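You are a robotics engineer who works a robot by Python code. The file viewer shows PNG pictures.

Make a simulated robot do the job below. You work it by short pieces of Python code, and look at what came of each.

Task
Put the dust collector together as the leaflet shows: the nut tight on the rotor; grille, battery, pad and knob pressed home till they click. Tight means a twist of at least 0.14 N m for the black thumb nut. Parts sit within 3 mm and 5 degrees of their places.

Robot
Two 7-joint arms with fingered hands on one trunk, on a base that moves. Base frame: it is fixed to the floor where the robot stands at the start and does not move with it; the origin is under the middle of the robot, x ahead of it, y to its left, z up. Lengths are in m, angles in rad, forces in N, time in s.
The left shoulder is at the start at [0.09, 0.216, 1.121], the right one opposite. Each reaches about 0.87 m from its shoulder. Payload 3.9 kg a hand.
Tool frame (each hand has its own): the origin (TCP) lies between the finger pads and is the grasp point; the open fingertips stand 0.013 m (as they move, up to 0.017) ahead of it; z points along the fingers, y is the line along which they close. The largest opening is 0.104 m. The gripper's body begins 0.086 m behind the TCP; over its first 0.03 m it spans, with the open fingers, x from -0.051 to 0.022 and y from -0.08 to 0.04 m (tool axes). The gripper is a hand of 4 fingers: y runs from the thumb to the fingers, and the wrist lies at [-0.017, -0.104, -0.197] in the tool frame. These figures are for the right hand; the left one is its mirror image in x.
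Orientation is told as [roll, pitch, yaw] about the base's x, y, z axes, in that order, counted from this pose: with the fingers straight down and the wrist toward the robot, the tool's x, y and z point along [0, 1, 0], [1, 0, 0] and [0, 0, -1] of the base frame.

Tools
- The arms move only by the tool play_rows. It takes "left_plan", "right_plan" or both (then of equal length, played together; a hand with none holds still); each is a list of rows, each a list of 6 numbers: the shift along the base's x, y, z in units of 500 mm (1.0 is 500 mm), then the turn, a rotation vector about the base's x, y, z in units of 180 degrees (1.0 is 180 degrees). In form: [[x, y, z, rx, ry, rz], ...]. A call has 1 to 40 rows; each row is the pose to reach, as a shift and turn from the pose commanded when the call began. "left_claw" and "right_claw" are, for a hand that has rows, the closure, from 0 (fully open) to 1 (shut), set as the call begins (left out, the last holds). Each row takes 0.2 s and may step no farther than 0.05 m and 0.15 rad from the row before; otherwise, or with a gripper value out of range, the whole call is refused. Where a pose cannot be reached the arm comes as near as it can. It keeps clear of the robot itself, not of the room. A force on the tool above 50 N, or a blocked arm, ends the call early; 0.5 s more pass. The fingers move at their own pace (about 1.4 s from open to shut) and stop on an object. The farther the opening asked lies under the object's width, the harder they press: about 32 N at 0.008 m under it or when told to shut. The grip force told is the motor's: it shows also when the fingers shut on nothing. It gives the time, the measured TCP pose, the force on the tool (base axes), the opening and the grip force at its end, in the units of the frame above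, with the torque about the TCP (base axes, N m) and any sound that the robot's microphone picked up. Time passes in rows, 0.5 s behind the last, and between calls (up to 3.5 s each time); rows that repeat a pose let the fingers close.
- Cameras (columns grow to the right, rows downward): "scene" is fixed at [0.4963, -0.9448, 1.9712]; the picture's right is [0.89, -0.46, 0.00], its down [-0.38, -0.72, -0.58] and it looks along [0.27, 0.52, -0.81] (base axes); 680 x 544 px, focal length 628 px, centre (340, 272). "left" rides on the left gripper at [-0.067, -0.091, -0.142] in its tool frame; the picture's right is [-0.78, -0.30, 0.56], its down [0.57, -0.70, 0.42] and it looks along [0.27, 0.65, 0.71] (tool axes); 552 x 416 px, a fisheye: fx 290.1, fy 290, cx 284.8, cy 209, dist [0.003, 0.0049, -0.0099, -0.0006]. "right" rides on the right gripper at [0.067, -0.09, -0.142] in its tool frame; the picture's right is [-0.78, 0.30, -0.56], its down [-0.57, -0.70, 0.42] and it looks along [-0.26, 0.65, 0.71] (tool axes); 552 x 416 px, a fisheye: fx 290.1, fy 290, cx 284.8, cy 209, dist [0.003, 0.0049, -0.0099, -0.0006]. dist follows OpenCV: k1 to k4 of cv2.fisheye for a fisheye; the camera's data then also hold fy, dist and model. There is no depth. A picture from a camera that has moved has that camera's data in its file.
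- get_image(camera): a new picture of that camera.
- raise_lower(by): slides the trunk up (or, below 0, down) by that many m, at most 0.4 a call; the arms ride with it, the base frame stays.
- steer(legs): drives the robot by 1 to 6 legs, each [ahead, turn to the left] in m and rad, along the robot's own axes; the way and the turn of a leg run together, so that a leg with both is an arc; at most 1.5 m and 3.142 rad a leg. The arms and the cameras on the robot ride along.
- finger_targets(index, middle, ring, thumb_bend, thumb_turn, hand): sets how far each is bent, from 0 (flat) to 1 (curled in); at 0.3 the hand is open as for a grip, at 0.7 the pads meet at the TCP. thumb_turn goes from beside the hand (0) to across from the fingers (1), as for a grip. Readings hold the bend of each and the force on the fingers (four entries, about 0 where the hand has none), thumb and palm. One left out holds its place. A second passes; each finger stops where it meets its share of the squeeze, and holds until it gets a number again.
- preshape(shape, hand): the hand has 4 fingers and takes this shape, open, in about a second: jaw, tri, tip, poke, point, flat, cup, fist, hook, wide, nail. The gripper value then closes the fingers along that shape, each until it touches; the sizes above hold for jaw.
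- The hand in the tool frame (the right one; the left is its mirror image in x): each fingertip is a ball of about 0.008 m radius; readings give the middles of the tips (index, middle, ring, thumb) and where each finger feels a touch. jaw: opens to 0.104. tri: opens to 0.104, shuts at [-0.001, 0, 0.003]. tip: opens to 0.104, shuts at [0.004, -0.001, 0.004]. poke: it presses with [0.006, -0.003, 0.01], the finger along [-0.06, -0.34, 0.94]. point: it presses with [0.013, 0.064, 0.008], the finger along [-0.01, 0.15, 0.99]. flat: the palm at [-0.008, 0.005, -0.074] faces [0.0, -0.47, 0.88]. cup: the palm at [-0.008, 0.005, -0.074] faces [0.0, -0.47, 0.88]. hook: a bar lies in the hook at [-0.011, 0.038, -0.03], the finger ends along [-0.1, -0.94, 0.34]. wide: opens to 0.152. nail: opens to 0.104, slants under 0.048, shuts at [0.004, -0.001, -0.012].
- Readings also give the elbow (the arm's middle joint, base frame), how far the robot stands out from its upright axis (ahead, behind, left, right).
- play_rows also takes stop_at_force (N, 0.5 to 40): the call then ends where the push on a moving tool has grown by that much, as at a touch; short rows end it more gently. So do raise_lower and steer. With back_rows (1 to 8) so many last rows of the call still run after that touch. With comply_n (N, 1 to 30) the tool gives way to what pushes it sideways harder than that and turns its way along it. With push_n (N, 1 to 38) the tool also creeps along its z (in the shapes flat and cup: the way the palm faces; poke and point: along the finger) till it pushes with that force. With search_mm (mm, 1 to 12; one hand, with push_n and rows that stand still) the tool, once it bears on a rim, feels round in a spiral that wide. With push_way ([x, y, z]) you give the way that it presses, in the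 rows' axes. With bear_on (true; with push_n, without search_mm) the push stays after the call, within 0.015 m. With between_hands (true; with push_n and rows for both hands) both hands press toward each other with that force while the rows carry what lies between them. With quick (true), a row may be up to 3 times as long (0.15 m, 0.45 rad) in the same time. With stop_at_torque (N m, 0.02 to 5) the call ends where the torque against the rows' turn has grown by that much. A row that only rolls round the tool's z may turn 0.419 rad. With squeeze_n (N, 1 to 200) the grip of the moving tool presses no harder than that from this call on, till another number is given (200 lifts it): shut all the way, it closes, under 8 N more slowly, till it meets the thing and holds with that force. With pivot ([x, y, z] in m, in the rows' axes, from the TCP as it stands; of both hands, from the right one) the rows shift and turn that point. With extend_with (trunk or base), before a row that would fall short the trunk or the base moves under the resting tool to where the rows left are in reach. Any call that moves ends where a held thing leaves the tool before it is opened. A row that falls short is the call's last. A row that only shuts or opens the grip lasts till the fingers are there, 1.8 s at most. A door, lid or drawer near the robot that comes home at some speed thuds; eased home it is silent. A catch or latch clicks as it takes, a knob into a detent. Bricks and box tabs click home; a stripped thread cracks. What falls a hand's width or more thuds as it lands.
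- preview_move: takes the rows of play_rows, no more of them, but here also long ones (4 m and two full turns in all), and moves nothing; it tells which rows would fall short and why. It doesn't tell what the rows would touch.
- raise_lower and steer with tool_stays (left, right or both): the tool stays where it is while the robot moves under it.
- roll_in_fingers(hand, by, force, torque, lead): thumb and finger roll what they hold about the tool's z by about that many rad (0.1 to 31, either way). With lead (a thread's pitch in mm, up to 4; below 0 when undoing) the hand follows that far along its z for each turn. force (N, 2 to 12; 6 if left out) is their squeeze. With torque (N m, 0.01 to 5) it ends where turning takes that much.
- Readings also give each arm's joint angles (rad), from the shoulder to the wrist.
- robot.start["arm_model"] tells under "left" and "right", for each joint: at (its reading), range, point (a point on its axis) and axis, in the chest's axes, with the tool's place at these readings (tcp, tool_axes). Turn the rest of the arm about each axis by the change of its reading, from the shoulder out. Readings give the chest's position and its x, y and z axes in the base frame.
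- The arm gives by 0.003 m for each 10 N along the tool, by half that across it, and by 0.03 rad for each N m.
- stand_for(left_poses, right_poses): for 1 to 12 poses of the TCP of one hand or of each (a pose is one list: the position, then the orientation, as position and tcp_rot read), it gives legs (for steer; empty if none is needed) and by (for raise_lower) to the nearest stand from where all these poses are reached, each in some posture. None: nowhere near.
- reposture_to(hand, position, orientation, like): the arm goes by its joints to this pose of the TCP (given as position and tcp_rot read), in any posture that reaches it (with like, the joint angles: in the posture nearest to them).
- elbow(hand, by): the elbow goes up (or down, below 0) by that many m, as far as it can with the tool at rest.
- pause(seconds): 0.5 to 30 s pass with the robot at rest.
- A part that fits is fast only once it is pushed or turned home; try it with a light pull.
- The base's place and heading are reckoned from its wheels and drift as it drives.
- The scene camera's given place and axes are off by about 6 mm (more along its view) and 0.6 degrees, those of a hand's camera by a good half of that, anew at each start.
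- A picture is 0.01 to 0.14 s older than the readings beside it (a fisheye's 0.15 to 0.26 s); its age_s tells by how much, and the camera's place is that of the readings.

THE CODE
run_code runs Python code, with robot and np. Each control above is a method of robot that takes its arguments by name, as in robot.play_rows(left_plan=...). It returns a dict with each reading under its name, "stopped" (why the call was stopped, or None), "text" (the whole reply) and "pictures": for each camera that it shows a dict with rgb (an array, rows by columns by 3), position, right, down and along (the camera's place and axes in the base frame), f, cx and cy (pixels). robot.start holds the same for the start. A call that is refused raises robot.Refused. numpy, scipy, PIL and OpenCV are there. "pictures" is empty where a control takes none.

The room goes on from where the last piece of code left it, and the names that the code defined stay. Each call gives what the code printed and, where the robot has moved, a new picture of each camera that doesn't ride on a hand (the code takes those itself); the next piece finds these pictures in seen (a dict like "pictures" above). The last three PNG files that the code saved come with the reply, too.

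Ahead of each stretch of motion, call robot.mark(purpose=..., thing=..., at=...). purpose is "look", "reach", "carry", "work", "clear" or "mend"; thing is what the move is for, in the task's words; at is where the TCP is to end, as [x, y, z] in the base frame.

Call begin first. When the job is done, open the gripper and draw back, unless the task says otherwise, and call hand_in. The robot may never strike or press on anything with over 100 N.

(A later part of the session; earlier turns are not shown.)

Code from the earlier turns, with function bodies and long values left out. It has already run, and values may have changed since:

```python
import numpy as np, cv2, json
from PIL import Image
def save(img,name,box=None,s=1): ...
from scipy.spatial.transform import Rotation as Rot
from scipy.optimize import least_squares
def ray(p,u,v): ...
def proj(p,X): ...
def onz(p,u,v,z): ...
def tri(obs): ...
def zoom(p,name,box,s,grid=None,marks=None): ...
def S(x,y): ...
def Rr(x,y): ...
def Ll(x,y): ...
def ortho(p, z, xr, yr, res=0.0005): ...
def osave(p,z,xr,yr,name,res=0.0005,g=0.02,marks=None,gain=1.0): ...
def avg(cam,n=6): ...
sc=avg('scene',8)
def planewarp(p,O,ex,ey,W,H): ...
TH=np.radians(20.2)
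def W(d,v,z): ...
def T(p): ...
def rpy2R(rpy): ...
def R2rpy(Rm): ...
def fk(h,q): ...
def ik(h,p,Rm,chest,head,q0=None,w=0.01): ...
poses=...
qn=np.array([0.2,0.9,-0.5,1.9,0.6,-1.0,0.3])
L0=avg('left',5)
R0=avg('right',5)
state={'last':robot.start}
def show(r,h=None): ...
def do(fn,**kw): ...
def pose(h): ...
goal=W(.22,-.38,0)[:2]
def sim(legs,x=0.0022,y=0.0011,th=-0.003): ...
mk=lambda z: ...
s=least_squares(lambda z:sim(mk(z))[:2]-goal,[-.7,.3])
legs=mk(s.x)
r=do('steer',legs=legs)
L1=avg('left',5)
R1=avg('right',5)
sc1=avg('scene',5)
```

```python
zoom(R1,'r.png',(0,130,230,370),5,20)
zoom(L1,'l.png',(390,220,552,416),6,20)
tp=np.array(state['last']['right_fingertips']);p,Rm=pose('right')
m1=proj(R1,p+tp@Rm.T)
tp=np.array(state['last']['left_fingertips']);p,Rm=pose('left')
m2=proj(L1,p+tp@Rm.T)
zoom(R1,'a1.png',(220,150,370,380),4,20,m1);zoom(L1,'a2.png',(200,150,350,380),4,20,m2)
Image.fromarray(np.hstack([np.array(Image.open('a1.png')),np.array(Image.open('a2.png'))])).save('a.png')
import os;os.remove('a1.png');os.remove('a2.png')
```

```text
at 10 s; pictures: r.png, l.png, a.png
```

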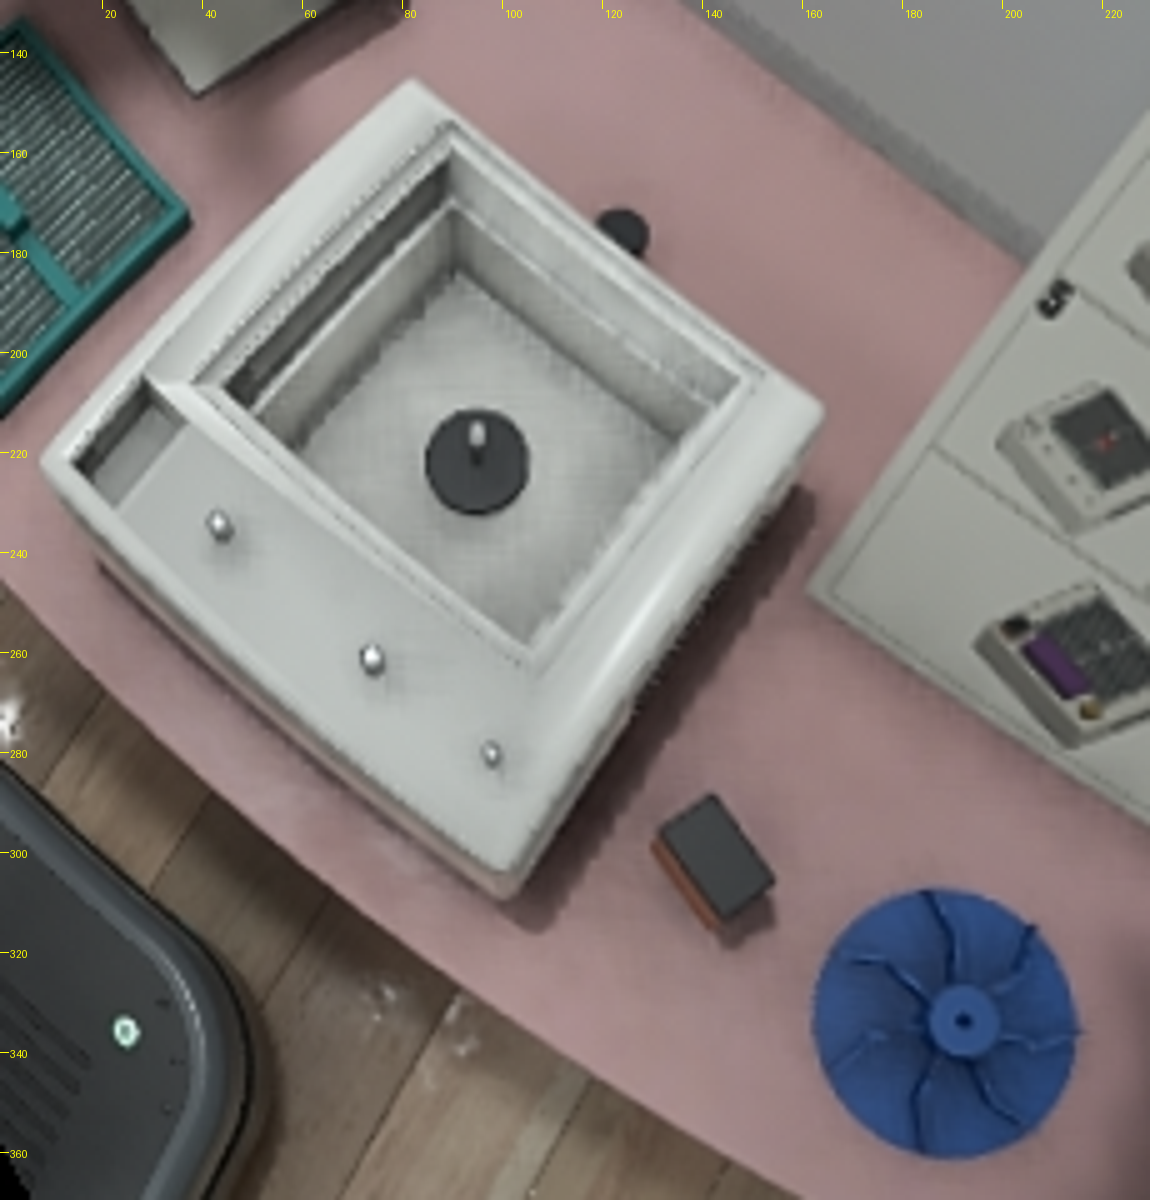

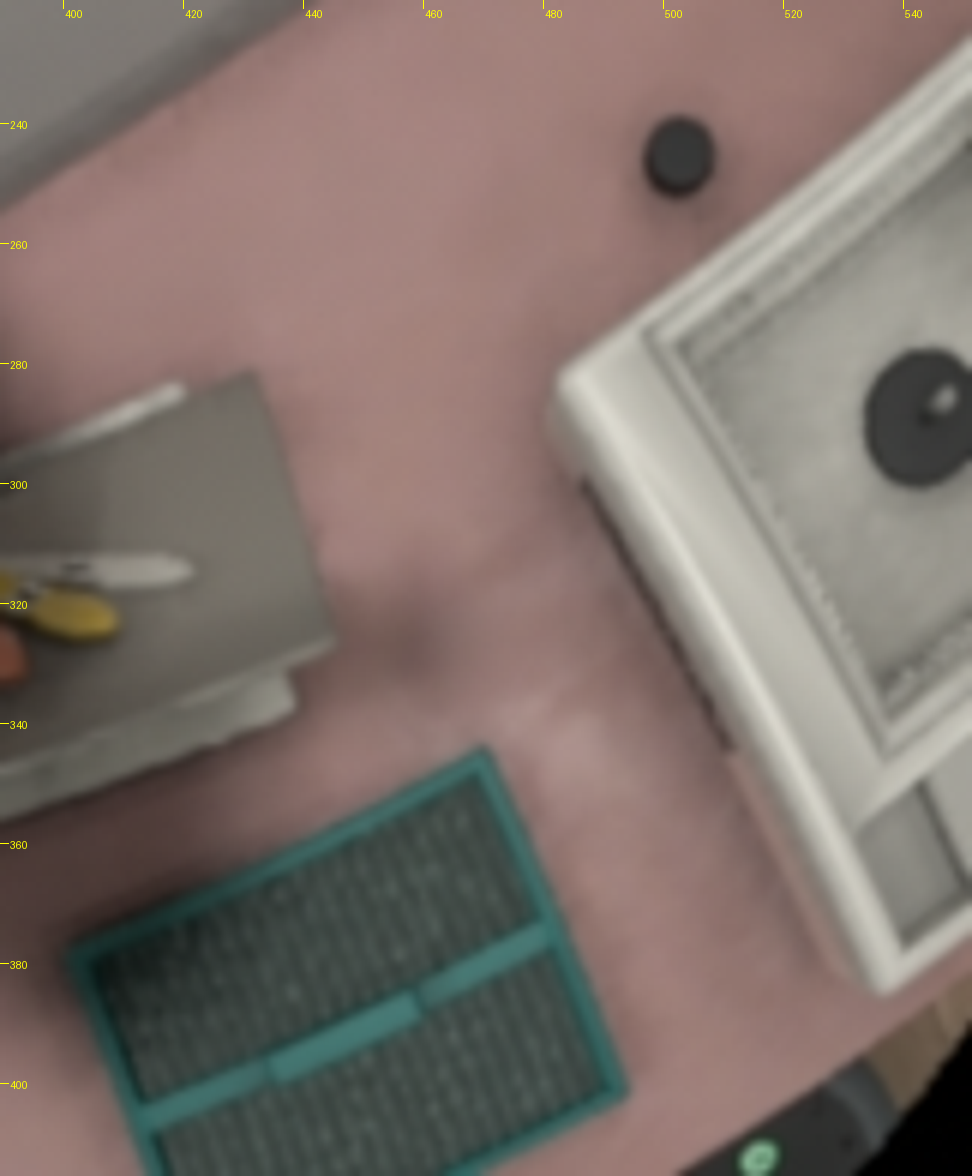

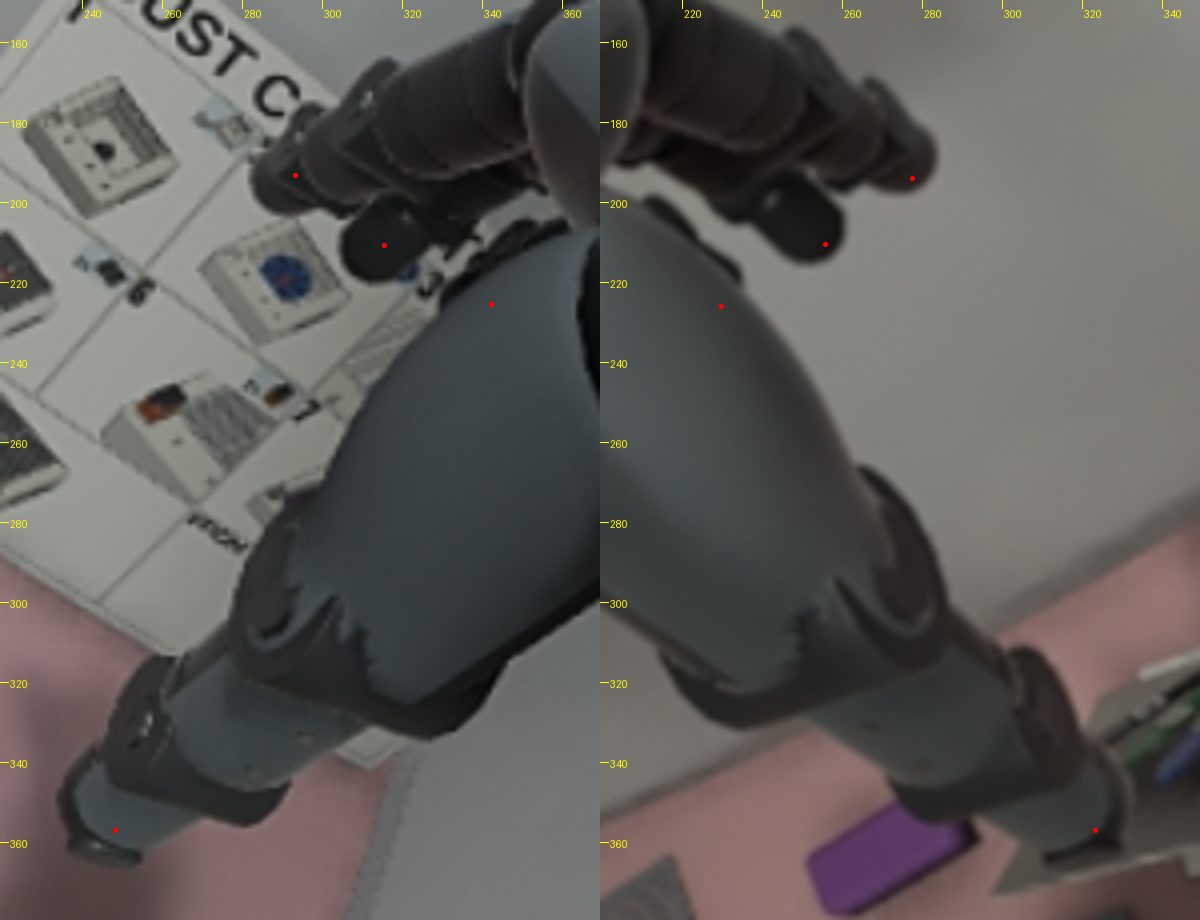

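```python
PICS={'sc':(sc,'scene',0),'L0':(L0,'left',0),'R0':(R0,'right',0),'L1':(L1,'left',1),'R1':(R1,'right',1)}
OBS=[]
def add(pic,box,s,d,sig=0.5):
    for k,(x,y) in d.items(): OBS.append((pic,k,box[0]+x/s-.5,box[1]+y/s-.5,sig))
add('sc',(270,230),5,dict(stud1=(235,405),stud2=(364,505),stud3=(459,578),spin=(463,371),motor=(461,409),rotor=(876,926),filt_fr=(168,198),stand=(162,95),leafBL=(775,541),b1=(656,675),b2=(704,755),b3=(651,781),b4=(603,699),well_fl=(161,306),well_nl=(96,364),cav_fr=(703,320),cav_fl=(436,131)))
add('sc',(420,210),4,dict(leafTL=(275,33)))
add('R0',(170,10),5,dict(stud1=(320,420),stud2=(474,492),stud3=(577,542),spin=(364,405),leafTL=(849,56),b1=(0,0)) if False else dict(stud1=(320,420),stud2=(474,492),stud3=(577,542),leafTL=(849,56),well_fl=(178,343),cav_fr=(551,338)),0.7)
add('L0',(340,0),5,dict(stud1=(734,447),stud2=(797,328),stud3=(835,255),spin=(542,423),motor=(557,478),rotor=(897,157),filt_fr=(352,787),filt_nr=(638,945),filt_fl=(109,1088),stand=(200,850),well_nl=(722,612),cav_fr=(466,216)),0.7)
add('R1',(0,130),5,dict(stud1=(217,520),stud2=(371,656),stud3=(491,752),spin=(477,428),motor=(477,461),rotor=(964,1020),filt_fr=(189,213),stand=(197,95),leafBL=(806,590),b1=(714,793),b2=(775,880),b3=(724,922),b4=(658,833),well_fl=(146,375),well_nl=(72,463),cav_fr=(742,380),cav_fl=(452,145),nut=(624,231)))
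add('R1',(0,0),2,dict(leafTL=(496,260)),0.8)
add('L1',(390,220),6,dict(spin=(948,396),motor=(922,417),filt_fr=(485,744),filt_nr=(630,1093),filt_fl=(67,957),stand=(297,708),nut=(681,152),well_nl=(902,950)),0.7)
add('sc',(50,70),4,dict(filt_nr=(850,928),filt_fl=(679,778)) if False else dict(filt_nr=(850,930),filt_fl=(845,656)),0.6)
def corr(p,c,fr=None):
    # c: 6 numbers: shift and turn in the camera's own axes
    A=np.array([p['right'],p['down'],p['along']]).T
    u,_,vt=np.linalg.svd(A);A=u@vt
    pos=np.array(p['position'])+A@c[:3];A=A@Rot.from_rotvec(c[3:6]).as_matrix()
    if fr is not None:
        Rf=Rot.from_euler('z',fr[2]).as_matrix();o=np.array([.335,-.273,0]);pos=Rf@(pos-o)+o+np.array([fr[0],fr[1],0]);A=Rf@A
    q=dict(p);q['position']=pos;q['right'],q['down'],q['along']=A.T;return q
CAL={'scene':np.zeros(6),'left':np.zeros(6),'right':np.zeros(6),'fr':np.zeros(3)};PT={};PE={}
def cam(pic):
    p,c,f=PICS[pic];return corr(corr(p,CAL[c],CAL['fr'] if f==0 else None),PE.get(pic,np.zeros(6)))
EXTRA=[]
def BA(verbose=True):
    names=sorted({o[1] for o in OBS if sum(1 for q in OBS if q[1]==o[1])>1})
    for n in names:
        if n not in PT: PT[n]=tri([(cam(o[0]),o[2],o[3]) for o in OBS if o[1]==n])[0]
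    pics=[k for k in PICS if PICS[k][1]!='scene']
    x0=np.r_[CAL['scene'],CAL['left'],CAL['right'],CAL['fr'],np.concatenate([PE.get(k,np.zeros(6)) for k in pics]),np.concatenate([PT[n] for n in names])]
    ob=[o for o in OBS if o[1] in names];n0=21+6*len(pics)
    by={k:[o for o in ob if o[0]==k] for k in PICS};ob=[o for k in PICS for o in by[k]]
    def f(x):
        CAL['scene'],CAL['left'],CAL['right'],CAL['fr']=x[:6],x[6:12],x[12:18],x[18:21]
        for i,k in enumerate(pics): PE[k]=x[21+6*i:27+6*i]
        for i,n in enumerate(names): PT[n]=x[n0+3*i:n0+3+3*i]
        res=[]
        for k in PICS:
            if not by[k]: continue
            uv=proj(cam(k),[PT[o[1]] for o in by[k]])
            res.append(((uv-np.array([o[2:4] for o in by[k]]))/np.array([o[4] for o in by[k]])[:,None]).ravel())
        res+= [x[:3]/.006,x[3:6]/.008,x[6:9]/.0025,x[9:12]/.005,x[12:15]/.0025,x[15:18]/.005,x[18:20]/.01,x[20:21]/.02]
        res+= [np.concatenate([np.r_[PE[k][:3]/.0004,PE[k][3:]/.001] for k in pics])]
        for e in EXTRA: res.append(np.atleast_1d(e()))
        return np.concatenate(res)
    s=least_squares(f,x0,loss='soft_l1',f_scale=1.5,x_scale=0.001);r=f(s.x)
    C=np.linalg.inv(s.jac.T@s.jac);sd=np.sqrt(np.diag(C))
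    if verbose:
        print('rms',np.sqrt(np.mean(r[:2*len(ob)]**2)))
        for i,o in enumerate(ob):
            if np.hypot(r[2*i],r[2*i+1])>2.5: print(' bad',o[0],o[1],r[2*i:2*i+2]*o[4])
        for k in CAL: print(k,CAL[k])
        for i,n in enumerate(names): print(n,PT[n],'T',T(PT[n]),'sd',np.round(sd[n0+3*i:n0+3+3*i]*1000,1))
BA()
```

```text
rms 0.3562021396146522
scene [0.0017 0.0017 0.0021 0.0056 0.002  0.0029]
left [ 0.0021  0.0002  0.0016 -0.004  -0.0005  0.0004]
right [ 0.0005 -0.0014 -0.0033 -0.002  -0.001  -0.0008]
fr [-0.001  -0.001   0.0032]
b1 [ 0.8813 -0.4798  0.8405] T [ 0.6614 -0.7546  0.8405] sd [2.9 3.  5.9]
b2 [ 0.8806 -0.5177  0.8378] T [ 0.6477 -0.79    0.8378] sd [2.9 3.  5.6]
b3 [ 0.8552 -0.5185  0.8402] T [ 0.6236 -0.7819  0.8402] sd [2.8 3.  5.5]
b4 [ 0.8554 -0.4799  0.8432] T [ 0.637  -0.7458  0.8432] sd [2.8 3.  5.8]
cav_fl [ 0.9231 -0.2161  0.8693] T [ 0.7917 -0.5216  0.8693] sd [ 7.6 13.2 20.9]
cav_fr [ 0.969  -0.3653  0.8839] T [ 0.7833 -0.6774  0.8839] sd [2.7 2.8 4.4]
filt_fl [ 0.7733 -0.0166  0.8156] T [ 0.72   -0.2826  0.8156] sd [3.1 3.7 5.5]
filt_fr [ 0.8193 -0.1557  0.8125] T [ 0.7152 -0.429   0.8125] sd [2.9 3.1 4.9]
filt_nr [ 0.699  -0.1949  0.8128] T [ 0.5887 -0.4243  0.8128] sd [3.  3.  4.8]
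leafBL [ 0.9739 -0.4309  0.7984] T [ 0.7652 -0.7407  0.7984] sd [3.6 3.5 7.5]
leafTL [ 1.1131 -0.382   1.0624] T [ 0.9127 -0.7428  1.0624] sd [3.4 3.  4.1]
motor [ 0.8822 -0.3174  0.8123] T [ 0.7183 -0.6025  0.8123] sd [2.7 2.9 4.7]
nut [ 0.9905 -0.2567  0.8129] T [ 0.8409 -0.5829  0.8129] sd [3.2 3.1 5.7]
rotor [ 0.9073 -0.6041  0.8214] T [ 0.6429 -0.8802  0.8214] sd [2.9 3.2 4.9]
spin [ 0.8823 -0.3175  0.8436] T [ 0.7184 -0.6026  0.8436] sd [2.7 2.8 4.5]
stand [ 0.8439 -0.0957  0.8054] T [ 0.7589 -0.3812  0.8054] sd [2.9 3.3 5.1]
stud1 [ 0.7736 -0.3204  0.8985] T [ 0.6154 -0.5678  0.8985] sd [2.6 2.7 3.9]
stud2 [ 0.798  -0.3859  0.8981] T [ 0.6157 -0.6377  0.8981] sd [2.6 2.7 3.9]
stud3 [ 0.8151 -0.4324  0.8983] T [ 0.6157 -0.6873  0.8983] sd [2.6 2.7 3.9]
well_fl [ 0.772  -0.2554  0.8875] T [ 0.6363 -0.5062  0.8875] sd [2.7 2.9 4.4]
well_nl [ 0.734 -0.27   0.888] T [ 0.5956 -0.5068  0.888 ] sd [2.7 2.8 4. ]
at 10 s; pictures: none, as the robot has not moved
```

```python
from scipy.spatial.transform import Slerp
from scipy.interpolate import CubicSpline
def rows_to(h,wps,vmax=0.04,wmax=0.12,ease=True,smooth=0.0,nmin=1):
    """wps: list of (pos,R); rows along the polyline with rounded corners"""
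    p0,Rr0=pose(h)
    P=[p0]+[np.array(w[0],float) for w in wps];Rs=[Rr0]
    for w in wps: Rs.append(w[1] if w[1] is not None else Rs[-1])
    seg=[max(np.linalg.norm(P[i+1]-P[i])/vmax,np.linalg.norm(Rot.from_matrix(Rs[i+1]@Rs[i].T).as_rotvec())/wmax,1e-3) for i in range(len(wps))]
    s=np.r_[0,np.cumsum(seg)];tot=s[-1];sl=Slerp(s,Rot.from_matrix(np.array(Rs)));P=np.array(P)
    n=max(int(np.ceil(tot+(1.5 if ease and tot>1.5 else 0))),nmin)
    w=np.ones(n)
    if ease and n>=4: w[0]=.5;w[-1]=.35;w[-2]=.7
    ss=np.cumsum(w)/w.sum()*tot
    def at(x): return np.array([np.interp(x,s,P[:,k]) for k in range(3)])
    rows=[]
    for x in ss:
        x=min(x,tot);hw=min(smooth,x,tot-x)
        p=np.mean([at(y) for y in np.linspace(x-hw,x+hw,9)],0)
        rv=Rot.from_matrix(sl(x).as_matrix()@Rr0.T).as_rotvec()
        rows.append([float(a) for a in np.r_[(p-p0)/.5,rv/np.pi]])
    return rows
def go(h,wps,claw=None,hold=0,vmax=0.04,wmax=0.12,smooth=0.8,nmin=1,ease=True,quiet=False,**kw):
    rows=rows_to(h,wps,vmax,wmax,ease,smooth,nmin);rows+= [rows[-1]]*hold
    a={h+'_plan':rows}
    if claw is not None: a[h+'_claw']=float(claw)
    r=do('play_rows',**a,**kw)
    if not quiet: show(r,h)
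    return r
def Y(y): return rpy2R([0,0,TH+y])
def snap(name,h,n=4):
    p=avg(h,n);p['tcp']=pose(h);p['tips']=np.array(state['last'][h+'_fingertips']);PICS[name]=(p,h,1);return p
robot.mark(purpose='reach',thing='rotor',at=[0.907,-0.604,0.82])
r=do('preshape',shape='tri',hand='right');show(r,'right');print(r['right_bend'])
rows=rows_to('right',[(W(.643,-.880,.93),Y(.6))])
print(robot.preview_move(right_plan=rows)['text'])
```

```text
t 10.7 stopped: None
right pos [0.8731, -0.5502, 1.2286] T [ 0.6294 -0.8178  1.2286] rot [0.001, 0.0, 0.376] F [-0.6, -0.3, 0.8] M [0.0, 0.0, 0.01] gap 0.1038 grip 0.0
   q [-0.084, 1.197, 0.885, 2.236, 1.44, -1.831, 0.36] ff [0.0, 0.0, 0.0, 0.1, 0.1, 0.0] tips [[0.0117, 0.0586, 0.0027], [-0.0114, 0.06, 0.0045], [-0.0296, -0.0072, -0.0491], [0.0001, -0.0603, 0.0011]]
[0.3, 0.3, 0.92, 0.3, 0.98]
every row is in reach
right fingertips at the last pose, as now bent (base frame): [[0.932, -0.548, 0.927], [0.951, -0.561, 0.926], [0.928, -0.626, 0.979], [0.873, -0.652, 0.929]]
at 11 s; pictures: scene
```

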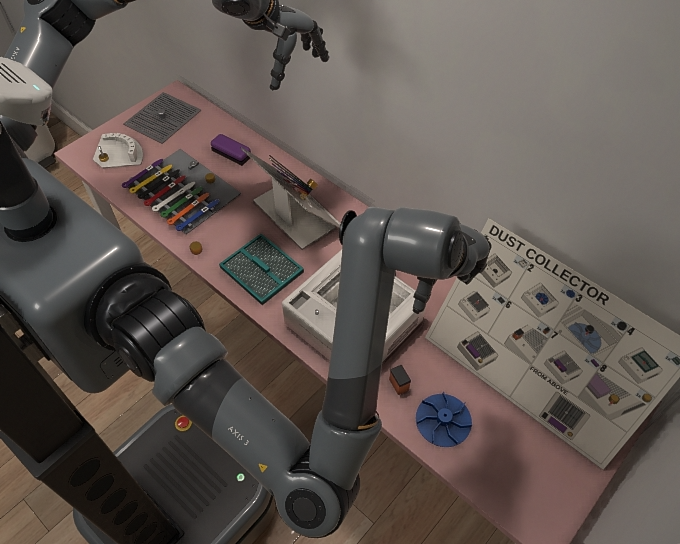

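```python
r=go('right',[(W(.643,-.880,.92),Y(.5))],claw=0.5)
R2=snap('R2','right')
save(R2['rgb'],'r.png',None,2)
uv=proj(cam('R2'),PT['rotor'])[0];print(uv)
b=(int(uv[0])-90,min(int(uv[1])-90,236),int(uv[0])+90,min(int(uv[1])+90,416));print(b)
zoom(R2,'a.png',b,6,20,[uv])
```

```text
t 13.3 stopped: None
right pos [0.9087, -0.602, 0.917] T [ 0.6449 -0.8787  0.917 ] rot [0.0, 0.0, 0.849] F [0.4, -0.1, 0.8] M [-0.02, -0.04, 0.0] gap 0.0515 grip 0.0
   q [-0.33, 0.815, 0.515, 1.915, 1.302, -1.337, -0.628] ff [0.0, 0.0, 0.1, 0.0, 0.0, 0.1] tips [[0.01, 0.0331, 0.0042], [-0.0111, 0.0342, 0.004], [-0.0301, -0.0083, -0.0534], [0.0003, -0.0344, 0.003]]
  * right joints allow a turn about the tool's z of [4.538, -2.793]
[222.1926 296.7419]
(132, 206, 312, 386)
at 13 s; pictures: scene, r.png, a.png
```

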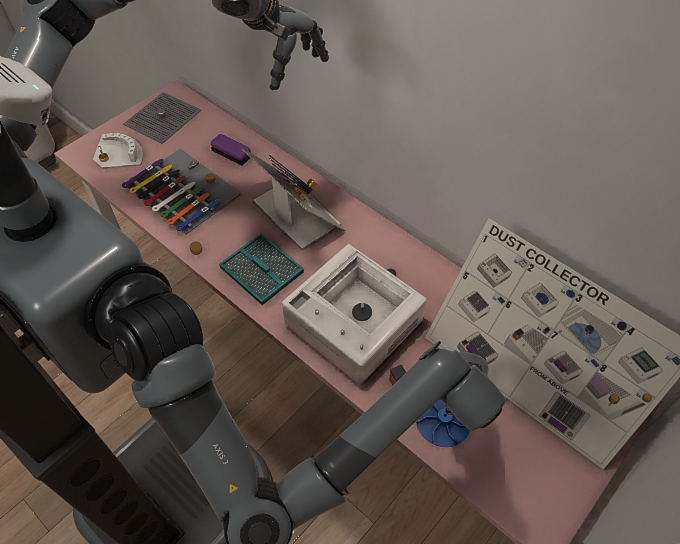

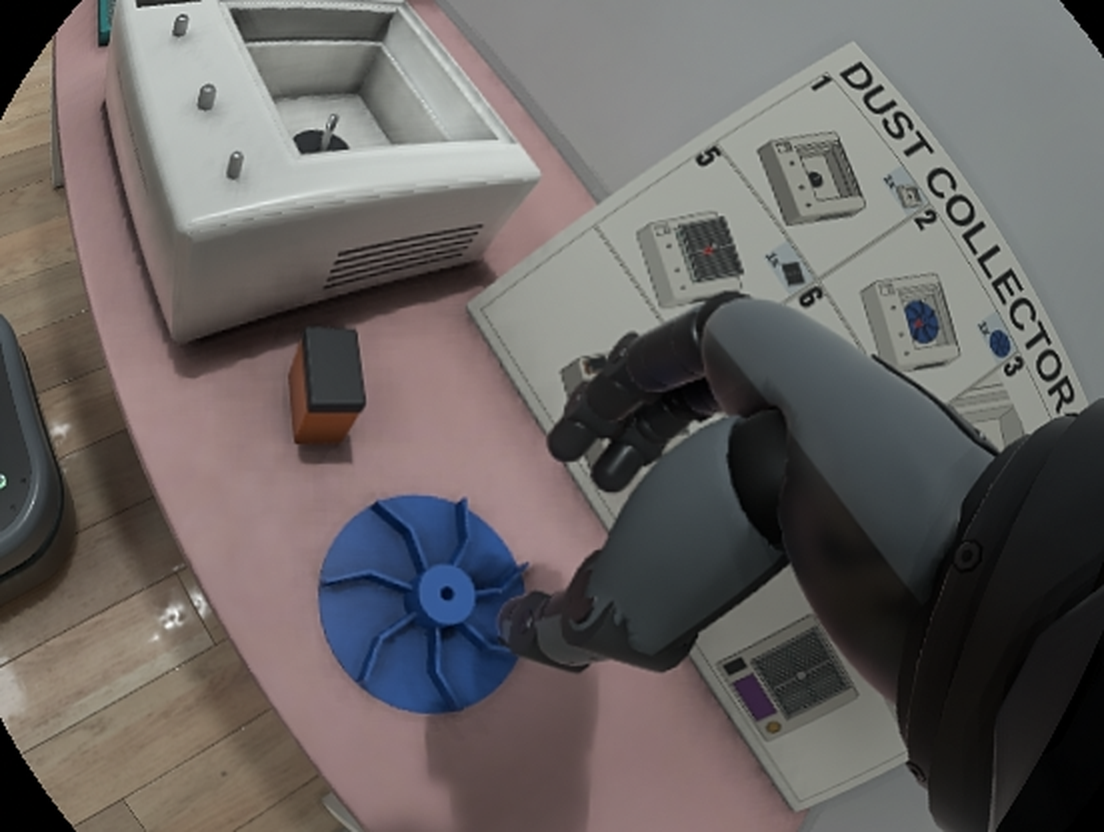

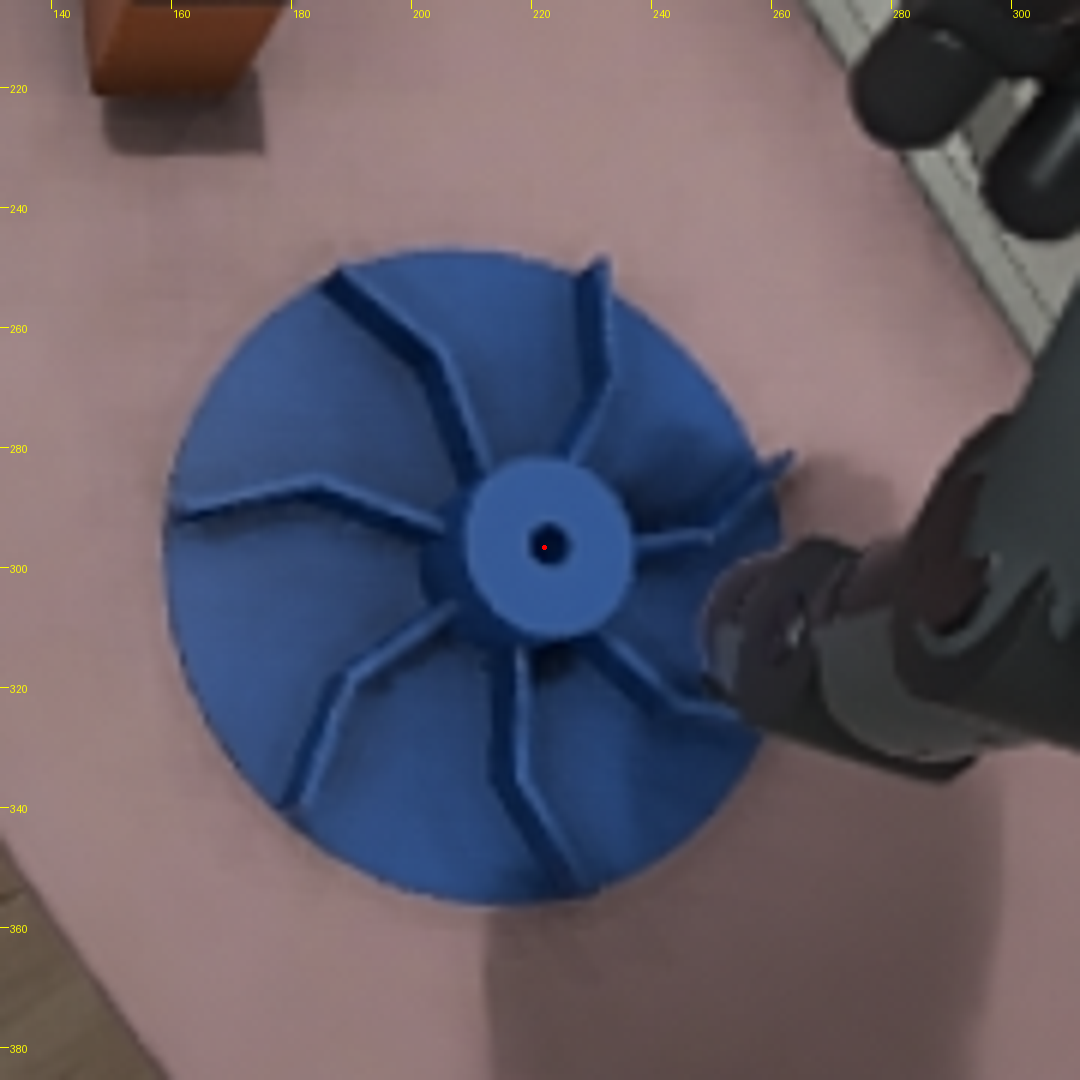

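```python
add('R2',(132,206),6,dict(rotor=(549,544)),0.3)
zoom(R2,'a.png',(40,0,280,240),5,20)
```

```text
at 13 s; pictures: a.png
```

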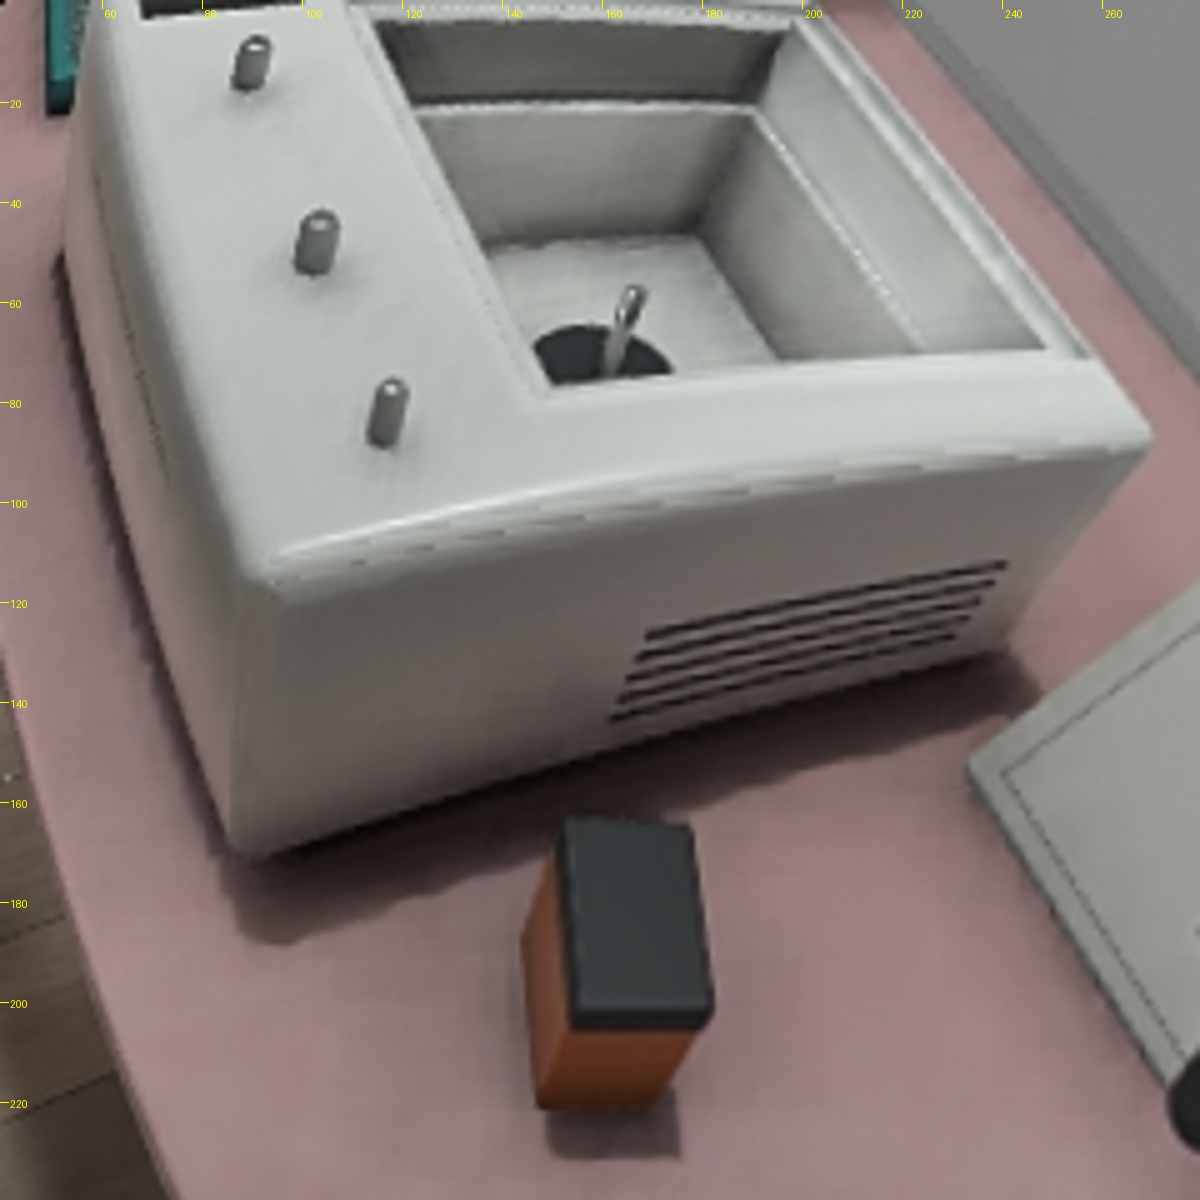

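```python
add('R2',(40,0),5,dict(stud1=(257,43),stud2=(323,220),stud3=(394,387),spin=(636,291),leafBL=(966,765),b1=(692,825),b2=(714,1005),b3=(574,1008),b4=(563,818),cav_fr=(1047,350),cav_fl=(792,30)),0.5)
add('R2',(0,0),2,dict(leafTL=(853,41)),0.7)
BA()
c=cam('R2')
def px(b,s,x,y): return (b[0]+x/s-.5,b[1]+y/s-.5)
def circ(c,uvs,ctr=None,z0=0.8):
    # circle on a level plane whose centre is ctr (xy): find z and r
    def f(x):
        P=np.array([onz(c,*u,x[0]) for u in uvs]);return np.linalg.norm(P[:,:2]-ctr[:2],axis=1)-x[1]
    s=least_squares(f,[z0,.02]);return s.x,np.abs(s.fun).max()
b=(132,206)
print('hub top',circ(c,[px(b,6,*q) for q in [(466,535),(543,456),(636,555),(560,639)]],PT['rotor']))
print('hole',circ(c,[px(b,6,*q) for q in [(529,543),(548,522),(569,546),(550,566)]],PT['rotor']))
print('disc',circ(c,[px(b,6,*q) for q in [(163,545),(450,248),(250,335),(700,385),(780,520),(510,907),(240,765),(690,835)]],PT['rotor']))
print('blade kinks',circ(c,[px(b,6,*q) for q in [(442,350),(322,480),(355,682),(522,778),(678,707),(710,538),(610,385)]],PT['rotor']))
print('blade ends',circ(c,[px(b,6,*q) for q in [(342,266),(186,511),(305,806),(588,890),(792,452),(607,257)]],PT['rotor']))
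for q in [(490,468),(443,527),(458,602),(523,648),(603,637),(640,544),(575,462)]:
    P=onz(c,*px(b,6,*q),0.812)-PT['rotor'];print(np.hypot(*P[:2]),np.degrees(np.arctan2(P[1],P[0])))
```

```text
rms 0.40063661345906687
scene [0.0016 0.0012 0.0035 0.0062 0.0022 0.0014]
left [ 0.0011  0.0001  0.0018 -0.0042 -0.0013  0.0001]
right [-0.0004 -0.0016 -0.0042 -0.0001  0.0005 -0.0007]
fr [-0.0017 -0.001   0.0033]
b1 [ 0.8817 -0.479   0.8426] T [ 0.6621 -0.754   0.8426] sd [1.9 2.3 3.4]
b2 [ 0.8802 -0.517   0.8428] T [ 0.6476 -0.7891  0.8428] sd [1.9 2.2 3.7]
b3 [ 0.8544 -0.5175  0.8442] T [ 0.6231 -0.7807  0.8442] sd [1.9 2.2 3.7]
b4 [ 0.8561 -0.4789  0.8438] T [ 0.6381 -0.7451  0.8438] sd [1.8 2.3 3.4]
cav_fl [ 0.9191 -0.2222  0.8815] T [ 0.7859 -0.5259  0.8815] sd [2.1 2.7 3. ]
cav_fr [ 0.969  -0.364   0.8846] T [ 0.7837 -0.6761  0.8846] sd [1.9 2.2 2.8]
filt_fl [ 0.7735 -0.0154  0.8158] T [ 0.7206 -0.2815  0.8158] sd [2.6 2.8 3.9]
filt_fr [ 0.8196 -0.1544  0.8128] T [ 0.7159 -0.4279  0.8128] sd [2.2 2.4 3.3]
filt_nr [ 0.6993 -0.1938  0.813 ] T [ 0.5894 -0.4233  0.813 ] sd [2.3 2.5 3.3]
leafBL [ 0.9733 -0.4304  0.8018] T [ 0.7649 -0.74    0.8018] sd [2.1 2.5 3.6]
leafTL [ 1.1124 -0.3809  1.064 ] T [ 0.9125 -0.7416  1.064 ] sd [2.3 2.4 2.8]
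motor [ 0.8825 -0.3161  0.8127] T [ 0.7191 -0.6014  0.8127] sd [2.  2.2 3.2]
nut [ 0.9909 -0.2553  0.8133] T [ 0.8418 -0.5818  0.8133] sd [2.5 2.5 4.2]
rotor [ 0.9075 -0.6032  0.8217] T [ 0.6434 -0.8794  0.8217] sd [2.  1.9 3.8]
spin [ 0.8826 -0.3162  0.8429] T [ 0.7191 -0.6015  0.8429] sd [1.9 2.2 2.8]
stand [ 0.8441 -0.0944  0.8058] T [ 0.7596 -0.3801  0.8058] sd [2.4 2.6 3.5]
stud1 [ 0.774  -0.3193  0.8989] T [ 0.6161 -0.5669  0.8989] sd [1.9 2.1 2.6]
stud2 [ 0.7984 -0.3848  0.8985] T [ 0.6164 -0.6368  0.8985] sd [1.9 2.1 2.6]
stud3 [ 0.8156 -0.4313  0.8988] T [ 0.6165 -0.6864  0.8988] sd [1.8 2.1 2.6]
well_fl [ 0.7722 -0.2543  0.8879] T [ 0.6369 -0.5053  0.8879] sd [2.1 2.4 3.3]
well_nl [ 0.7342 -0.2689  0.8882] T [ 0.5962 -0.5059  0.8882] sd [2.  2.3 2.8]
hub top (array([0.8224, 0.014 ]), np.float64(0.0007378401596514327))
hole (array([0.8215, 0.0033]), np.float64(0.00010957547076759439))
disc (array([0.7983, 0.0547]), np.float64(0.0015565359443516918))
blade kinks (array([0.81  , 0.0346]), np.float64(0.0007804185230770033))
blade ends (array([0.8122, 0.0537]), np.float64(0.0004124024728374906))
0.014601484563361456 98.59589896194107
0.01403933871655862 151.76280416464664
0.014056229740882673 -158.54914043016407
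0.014947344534811382 -108.02295258924639
0.017925143202588992 -59.447478101713585
0.020121467803608215 -6.343503724315245
0.01805293672164577 45.89190915356238
at 13 s; pictures: none, as the robot has not moved
```

```python
an=[]
for q in [(442,350),(322,480),(355,682),(522,778),(678,707),(710,538),(610,385)]:
    P=onz(c,*px(b,6,*q),0.811)-PT['rotor'];an.append(np.degrees(np.arctan2(P[1],P[0])))
print(np.round(an,1))
k=np.angle(np.mean(np.exp(1j*7*np.radians(an))))/7;print(np.degrees(k))
yawb=(k%(2*np.pi/7)); 
while yawb<0.45: yawb+=2*np.pi/7
yaw_r=0.5*(yawb+np.radians(47.1));print(yawb,yaw_r)
Rg=rpy2R([0,0,yaw_r])
pr=PT['rotor'].copy()
r=go('right',[([pr[0],pr[1],0.85],Rg),([pr[0],pr[1],0.832],Rg)],claw=0.55,vmax=0.025)
R3=snap('R3','right')
uv=proj(cam('R3'),PT['rotor'])[0];print(uv)
b=(int(uv[0])-110,int(uv[1])-110,int(uv[0])+110,int(uv[1])+110);print(b)
p,Rm=pose('right')
zoom(R3,'a.png',b,5,20,[uv]+list(proj(cam('R3'),p+R3['tips']@Rm.T)))
```

```text
[  98.1  150.  -156.8 -107.   -57.2   -6.4   47.1]
-4.598157020436474
0.8173449214953465 0.8196974995923378
t 14.8 stopped: None
right pos [0.9068, -0.6053, 0.8339] T [ 0.642  -0.8812  0.8339] rot [0.0, 0.003, 0.822] F [0.1, 0.4, -0.1] M [-0.01, 0.01, -0.01] gap 0.0461 grip 0.1
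   q [-0.325, 0.73, 0.396, 1.787, 1.22, -1.196, -0.737] ff [0.0, 0.1, 0.0, 0.0, 0.0, 0.0] tips [[0.0094, 0.0311, 0.0035], [-0.0111, 0.0313, 0.0042], [-0.0297, -0.0069, -0.0534], [-0.0002, -0.0316, 0.0025]]
  * right joints allow a turn about the tool's z of [4.363, -2.793]
[275.2292 268.0917]
(165, 158, 385, 378)
at 15 s; pictures: scene, a.png
```

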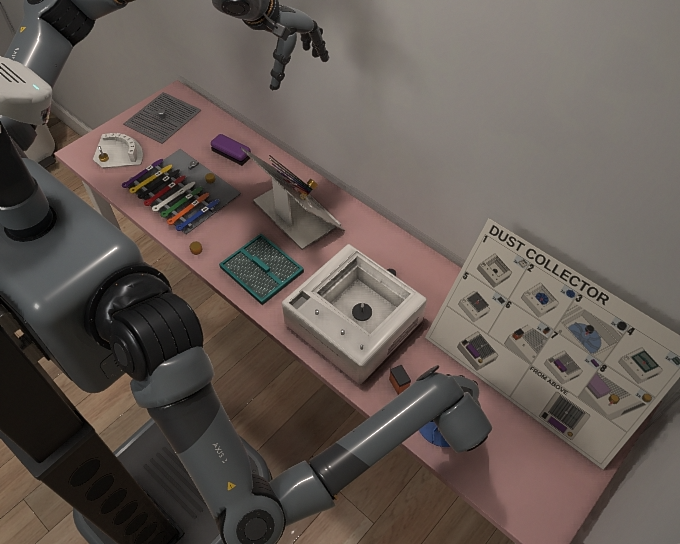

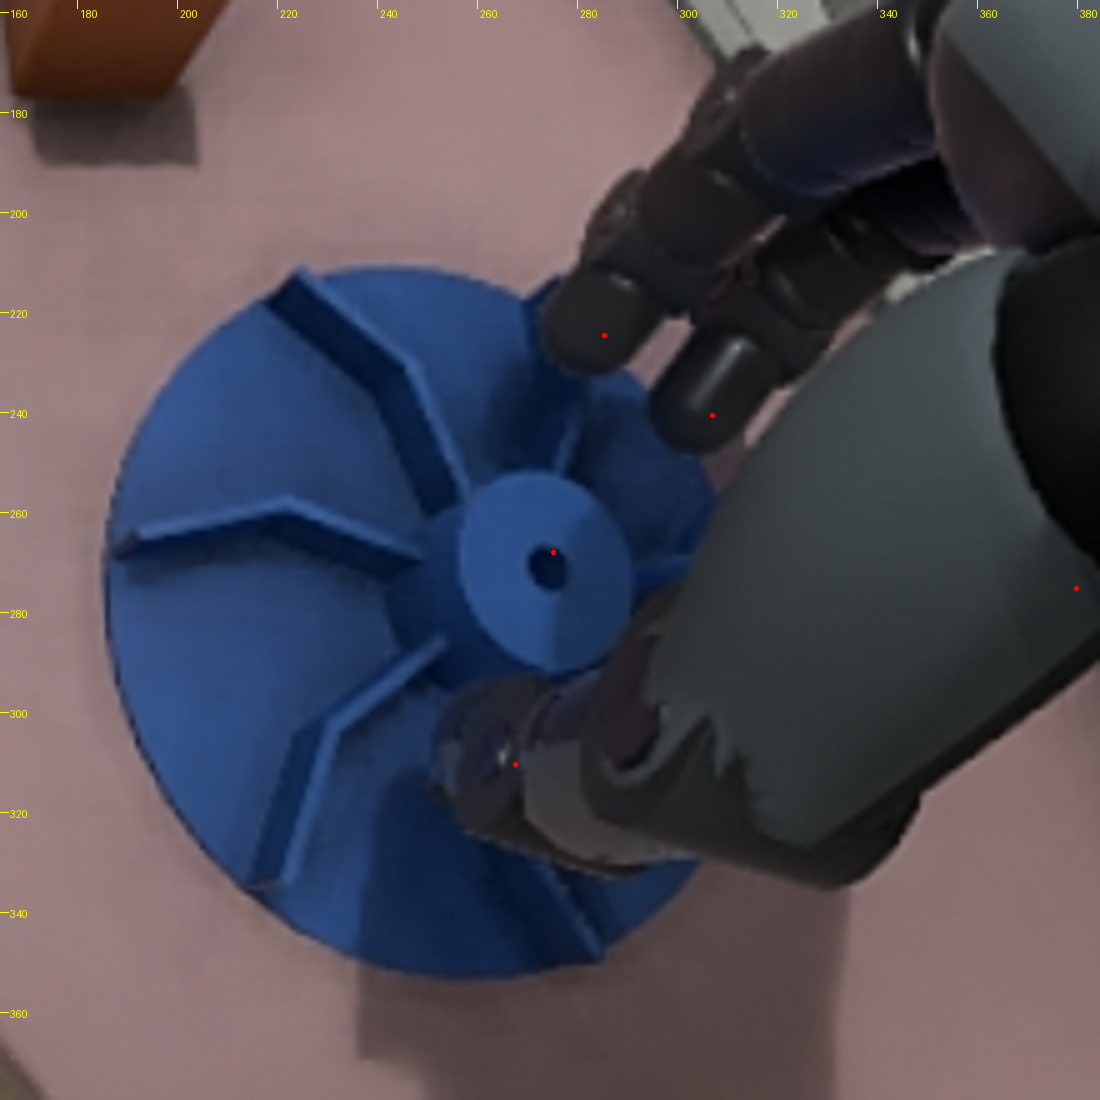

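```python
def camA(p):
    A=np.array([p['right'],p['down'],p['along']]).T;u,_,vt=np.linalg.svd(A);return u@vt
MT={}
for h,p in (('left',L0),('right',R0)):
    t=np.array(robot.start[h+'_position']);Rm=rpy2R(robot.start[h+'_tcp_rot'])
    MT[h]=(Rm.T@(p['position']-t),Rm.T@camA(p));print(h,MT[h])
def tcp_of(p,h):
    Rm=camA(p)@MT[h][1].T;return np.array(p['position'])-Rm@MT[h][0],Rm
for n in ('R2','R3'):
    p=PICS[n][0];t,Rm=tcp_of(p,'right');print(n,t,R2rpy(Rm),p['tcp'][0],R2rpy(p['tcp'][1]))
t,Rm=tcp_of(R1,'right');print(t,R2rpy(Rm))
add('R3',(165,158),5,dict(rotor=(549,568)),0.3)
save(R3['rgb'],'r.png',None,2)
zoom(R3,'a.png',(60,0,320,200),5,20)
```

```text
left (array([-0.0652, -0.0909, -0.1423]), array([[-0.7759,  0.5731,  0.2637],
       [-0.2966, -0.7003,  0.6493],
       [ 0.5568,  0.4256,  0.7134]]))
right (array([ 0.0667, -0.0903, -0.1426]), array([[-0.777 , -0.5718, -0.2632],
       [ 0.2969, -0.7016,  0.6478],
       [-0.5551,  0.4252,  0.7149]]))
R2 [ 0.9095 -0.6027  0.9186] [-0.0024 -0.0011  0.8464] [ 0.9087 -0.602   0.917 ] [0.    0.    0.849]
R3 [ 0.9058 -0.6057  0.8338] [-0.0013 -0.0002  0.8241] [ 0.9068 -0.6053  0.8339] [-0.     0.003  0.822]
[ 0.874  -0.5503  1.2274] [-0.0008 -0.0001  0.3756]
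at 15 s; pictures: r.png, a.png
```

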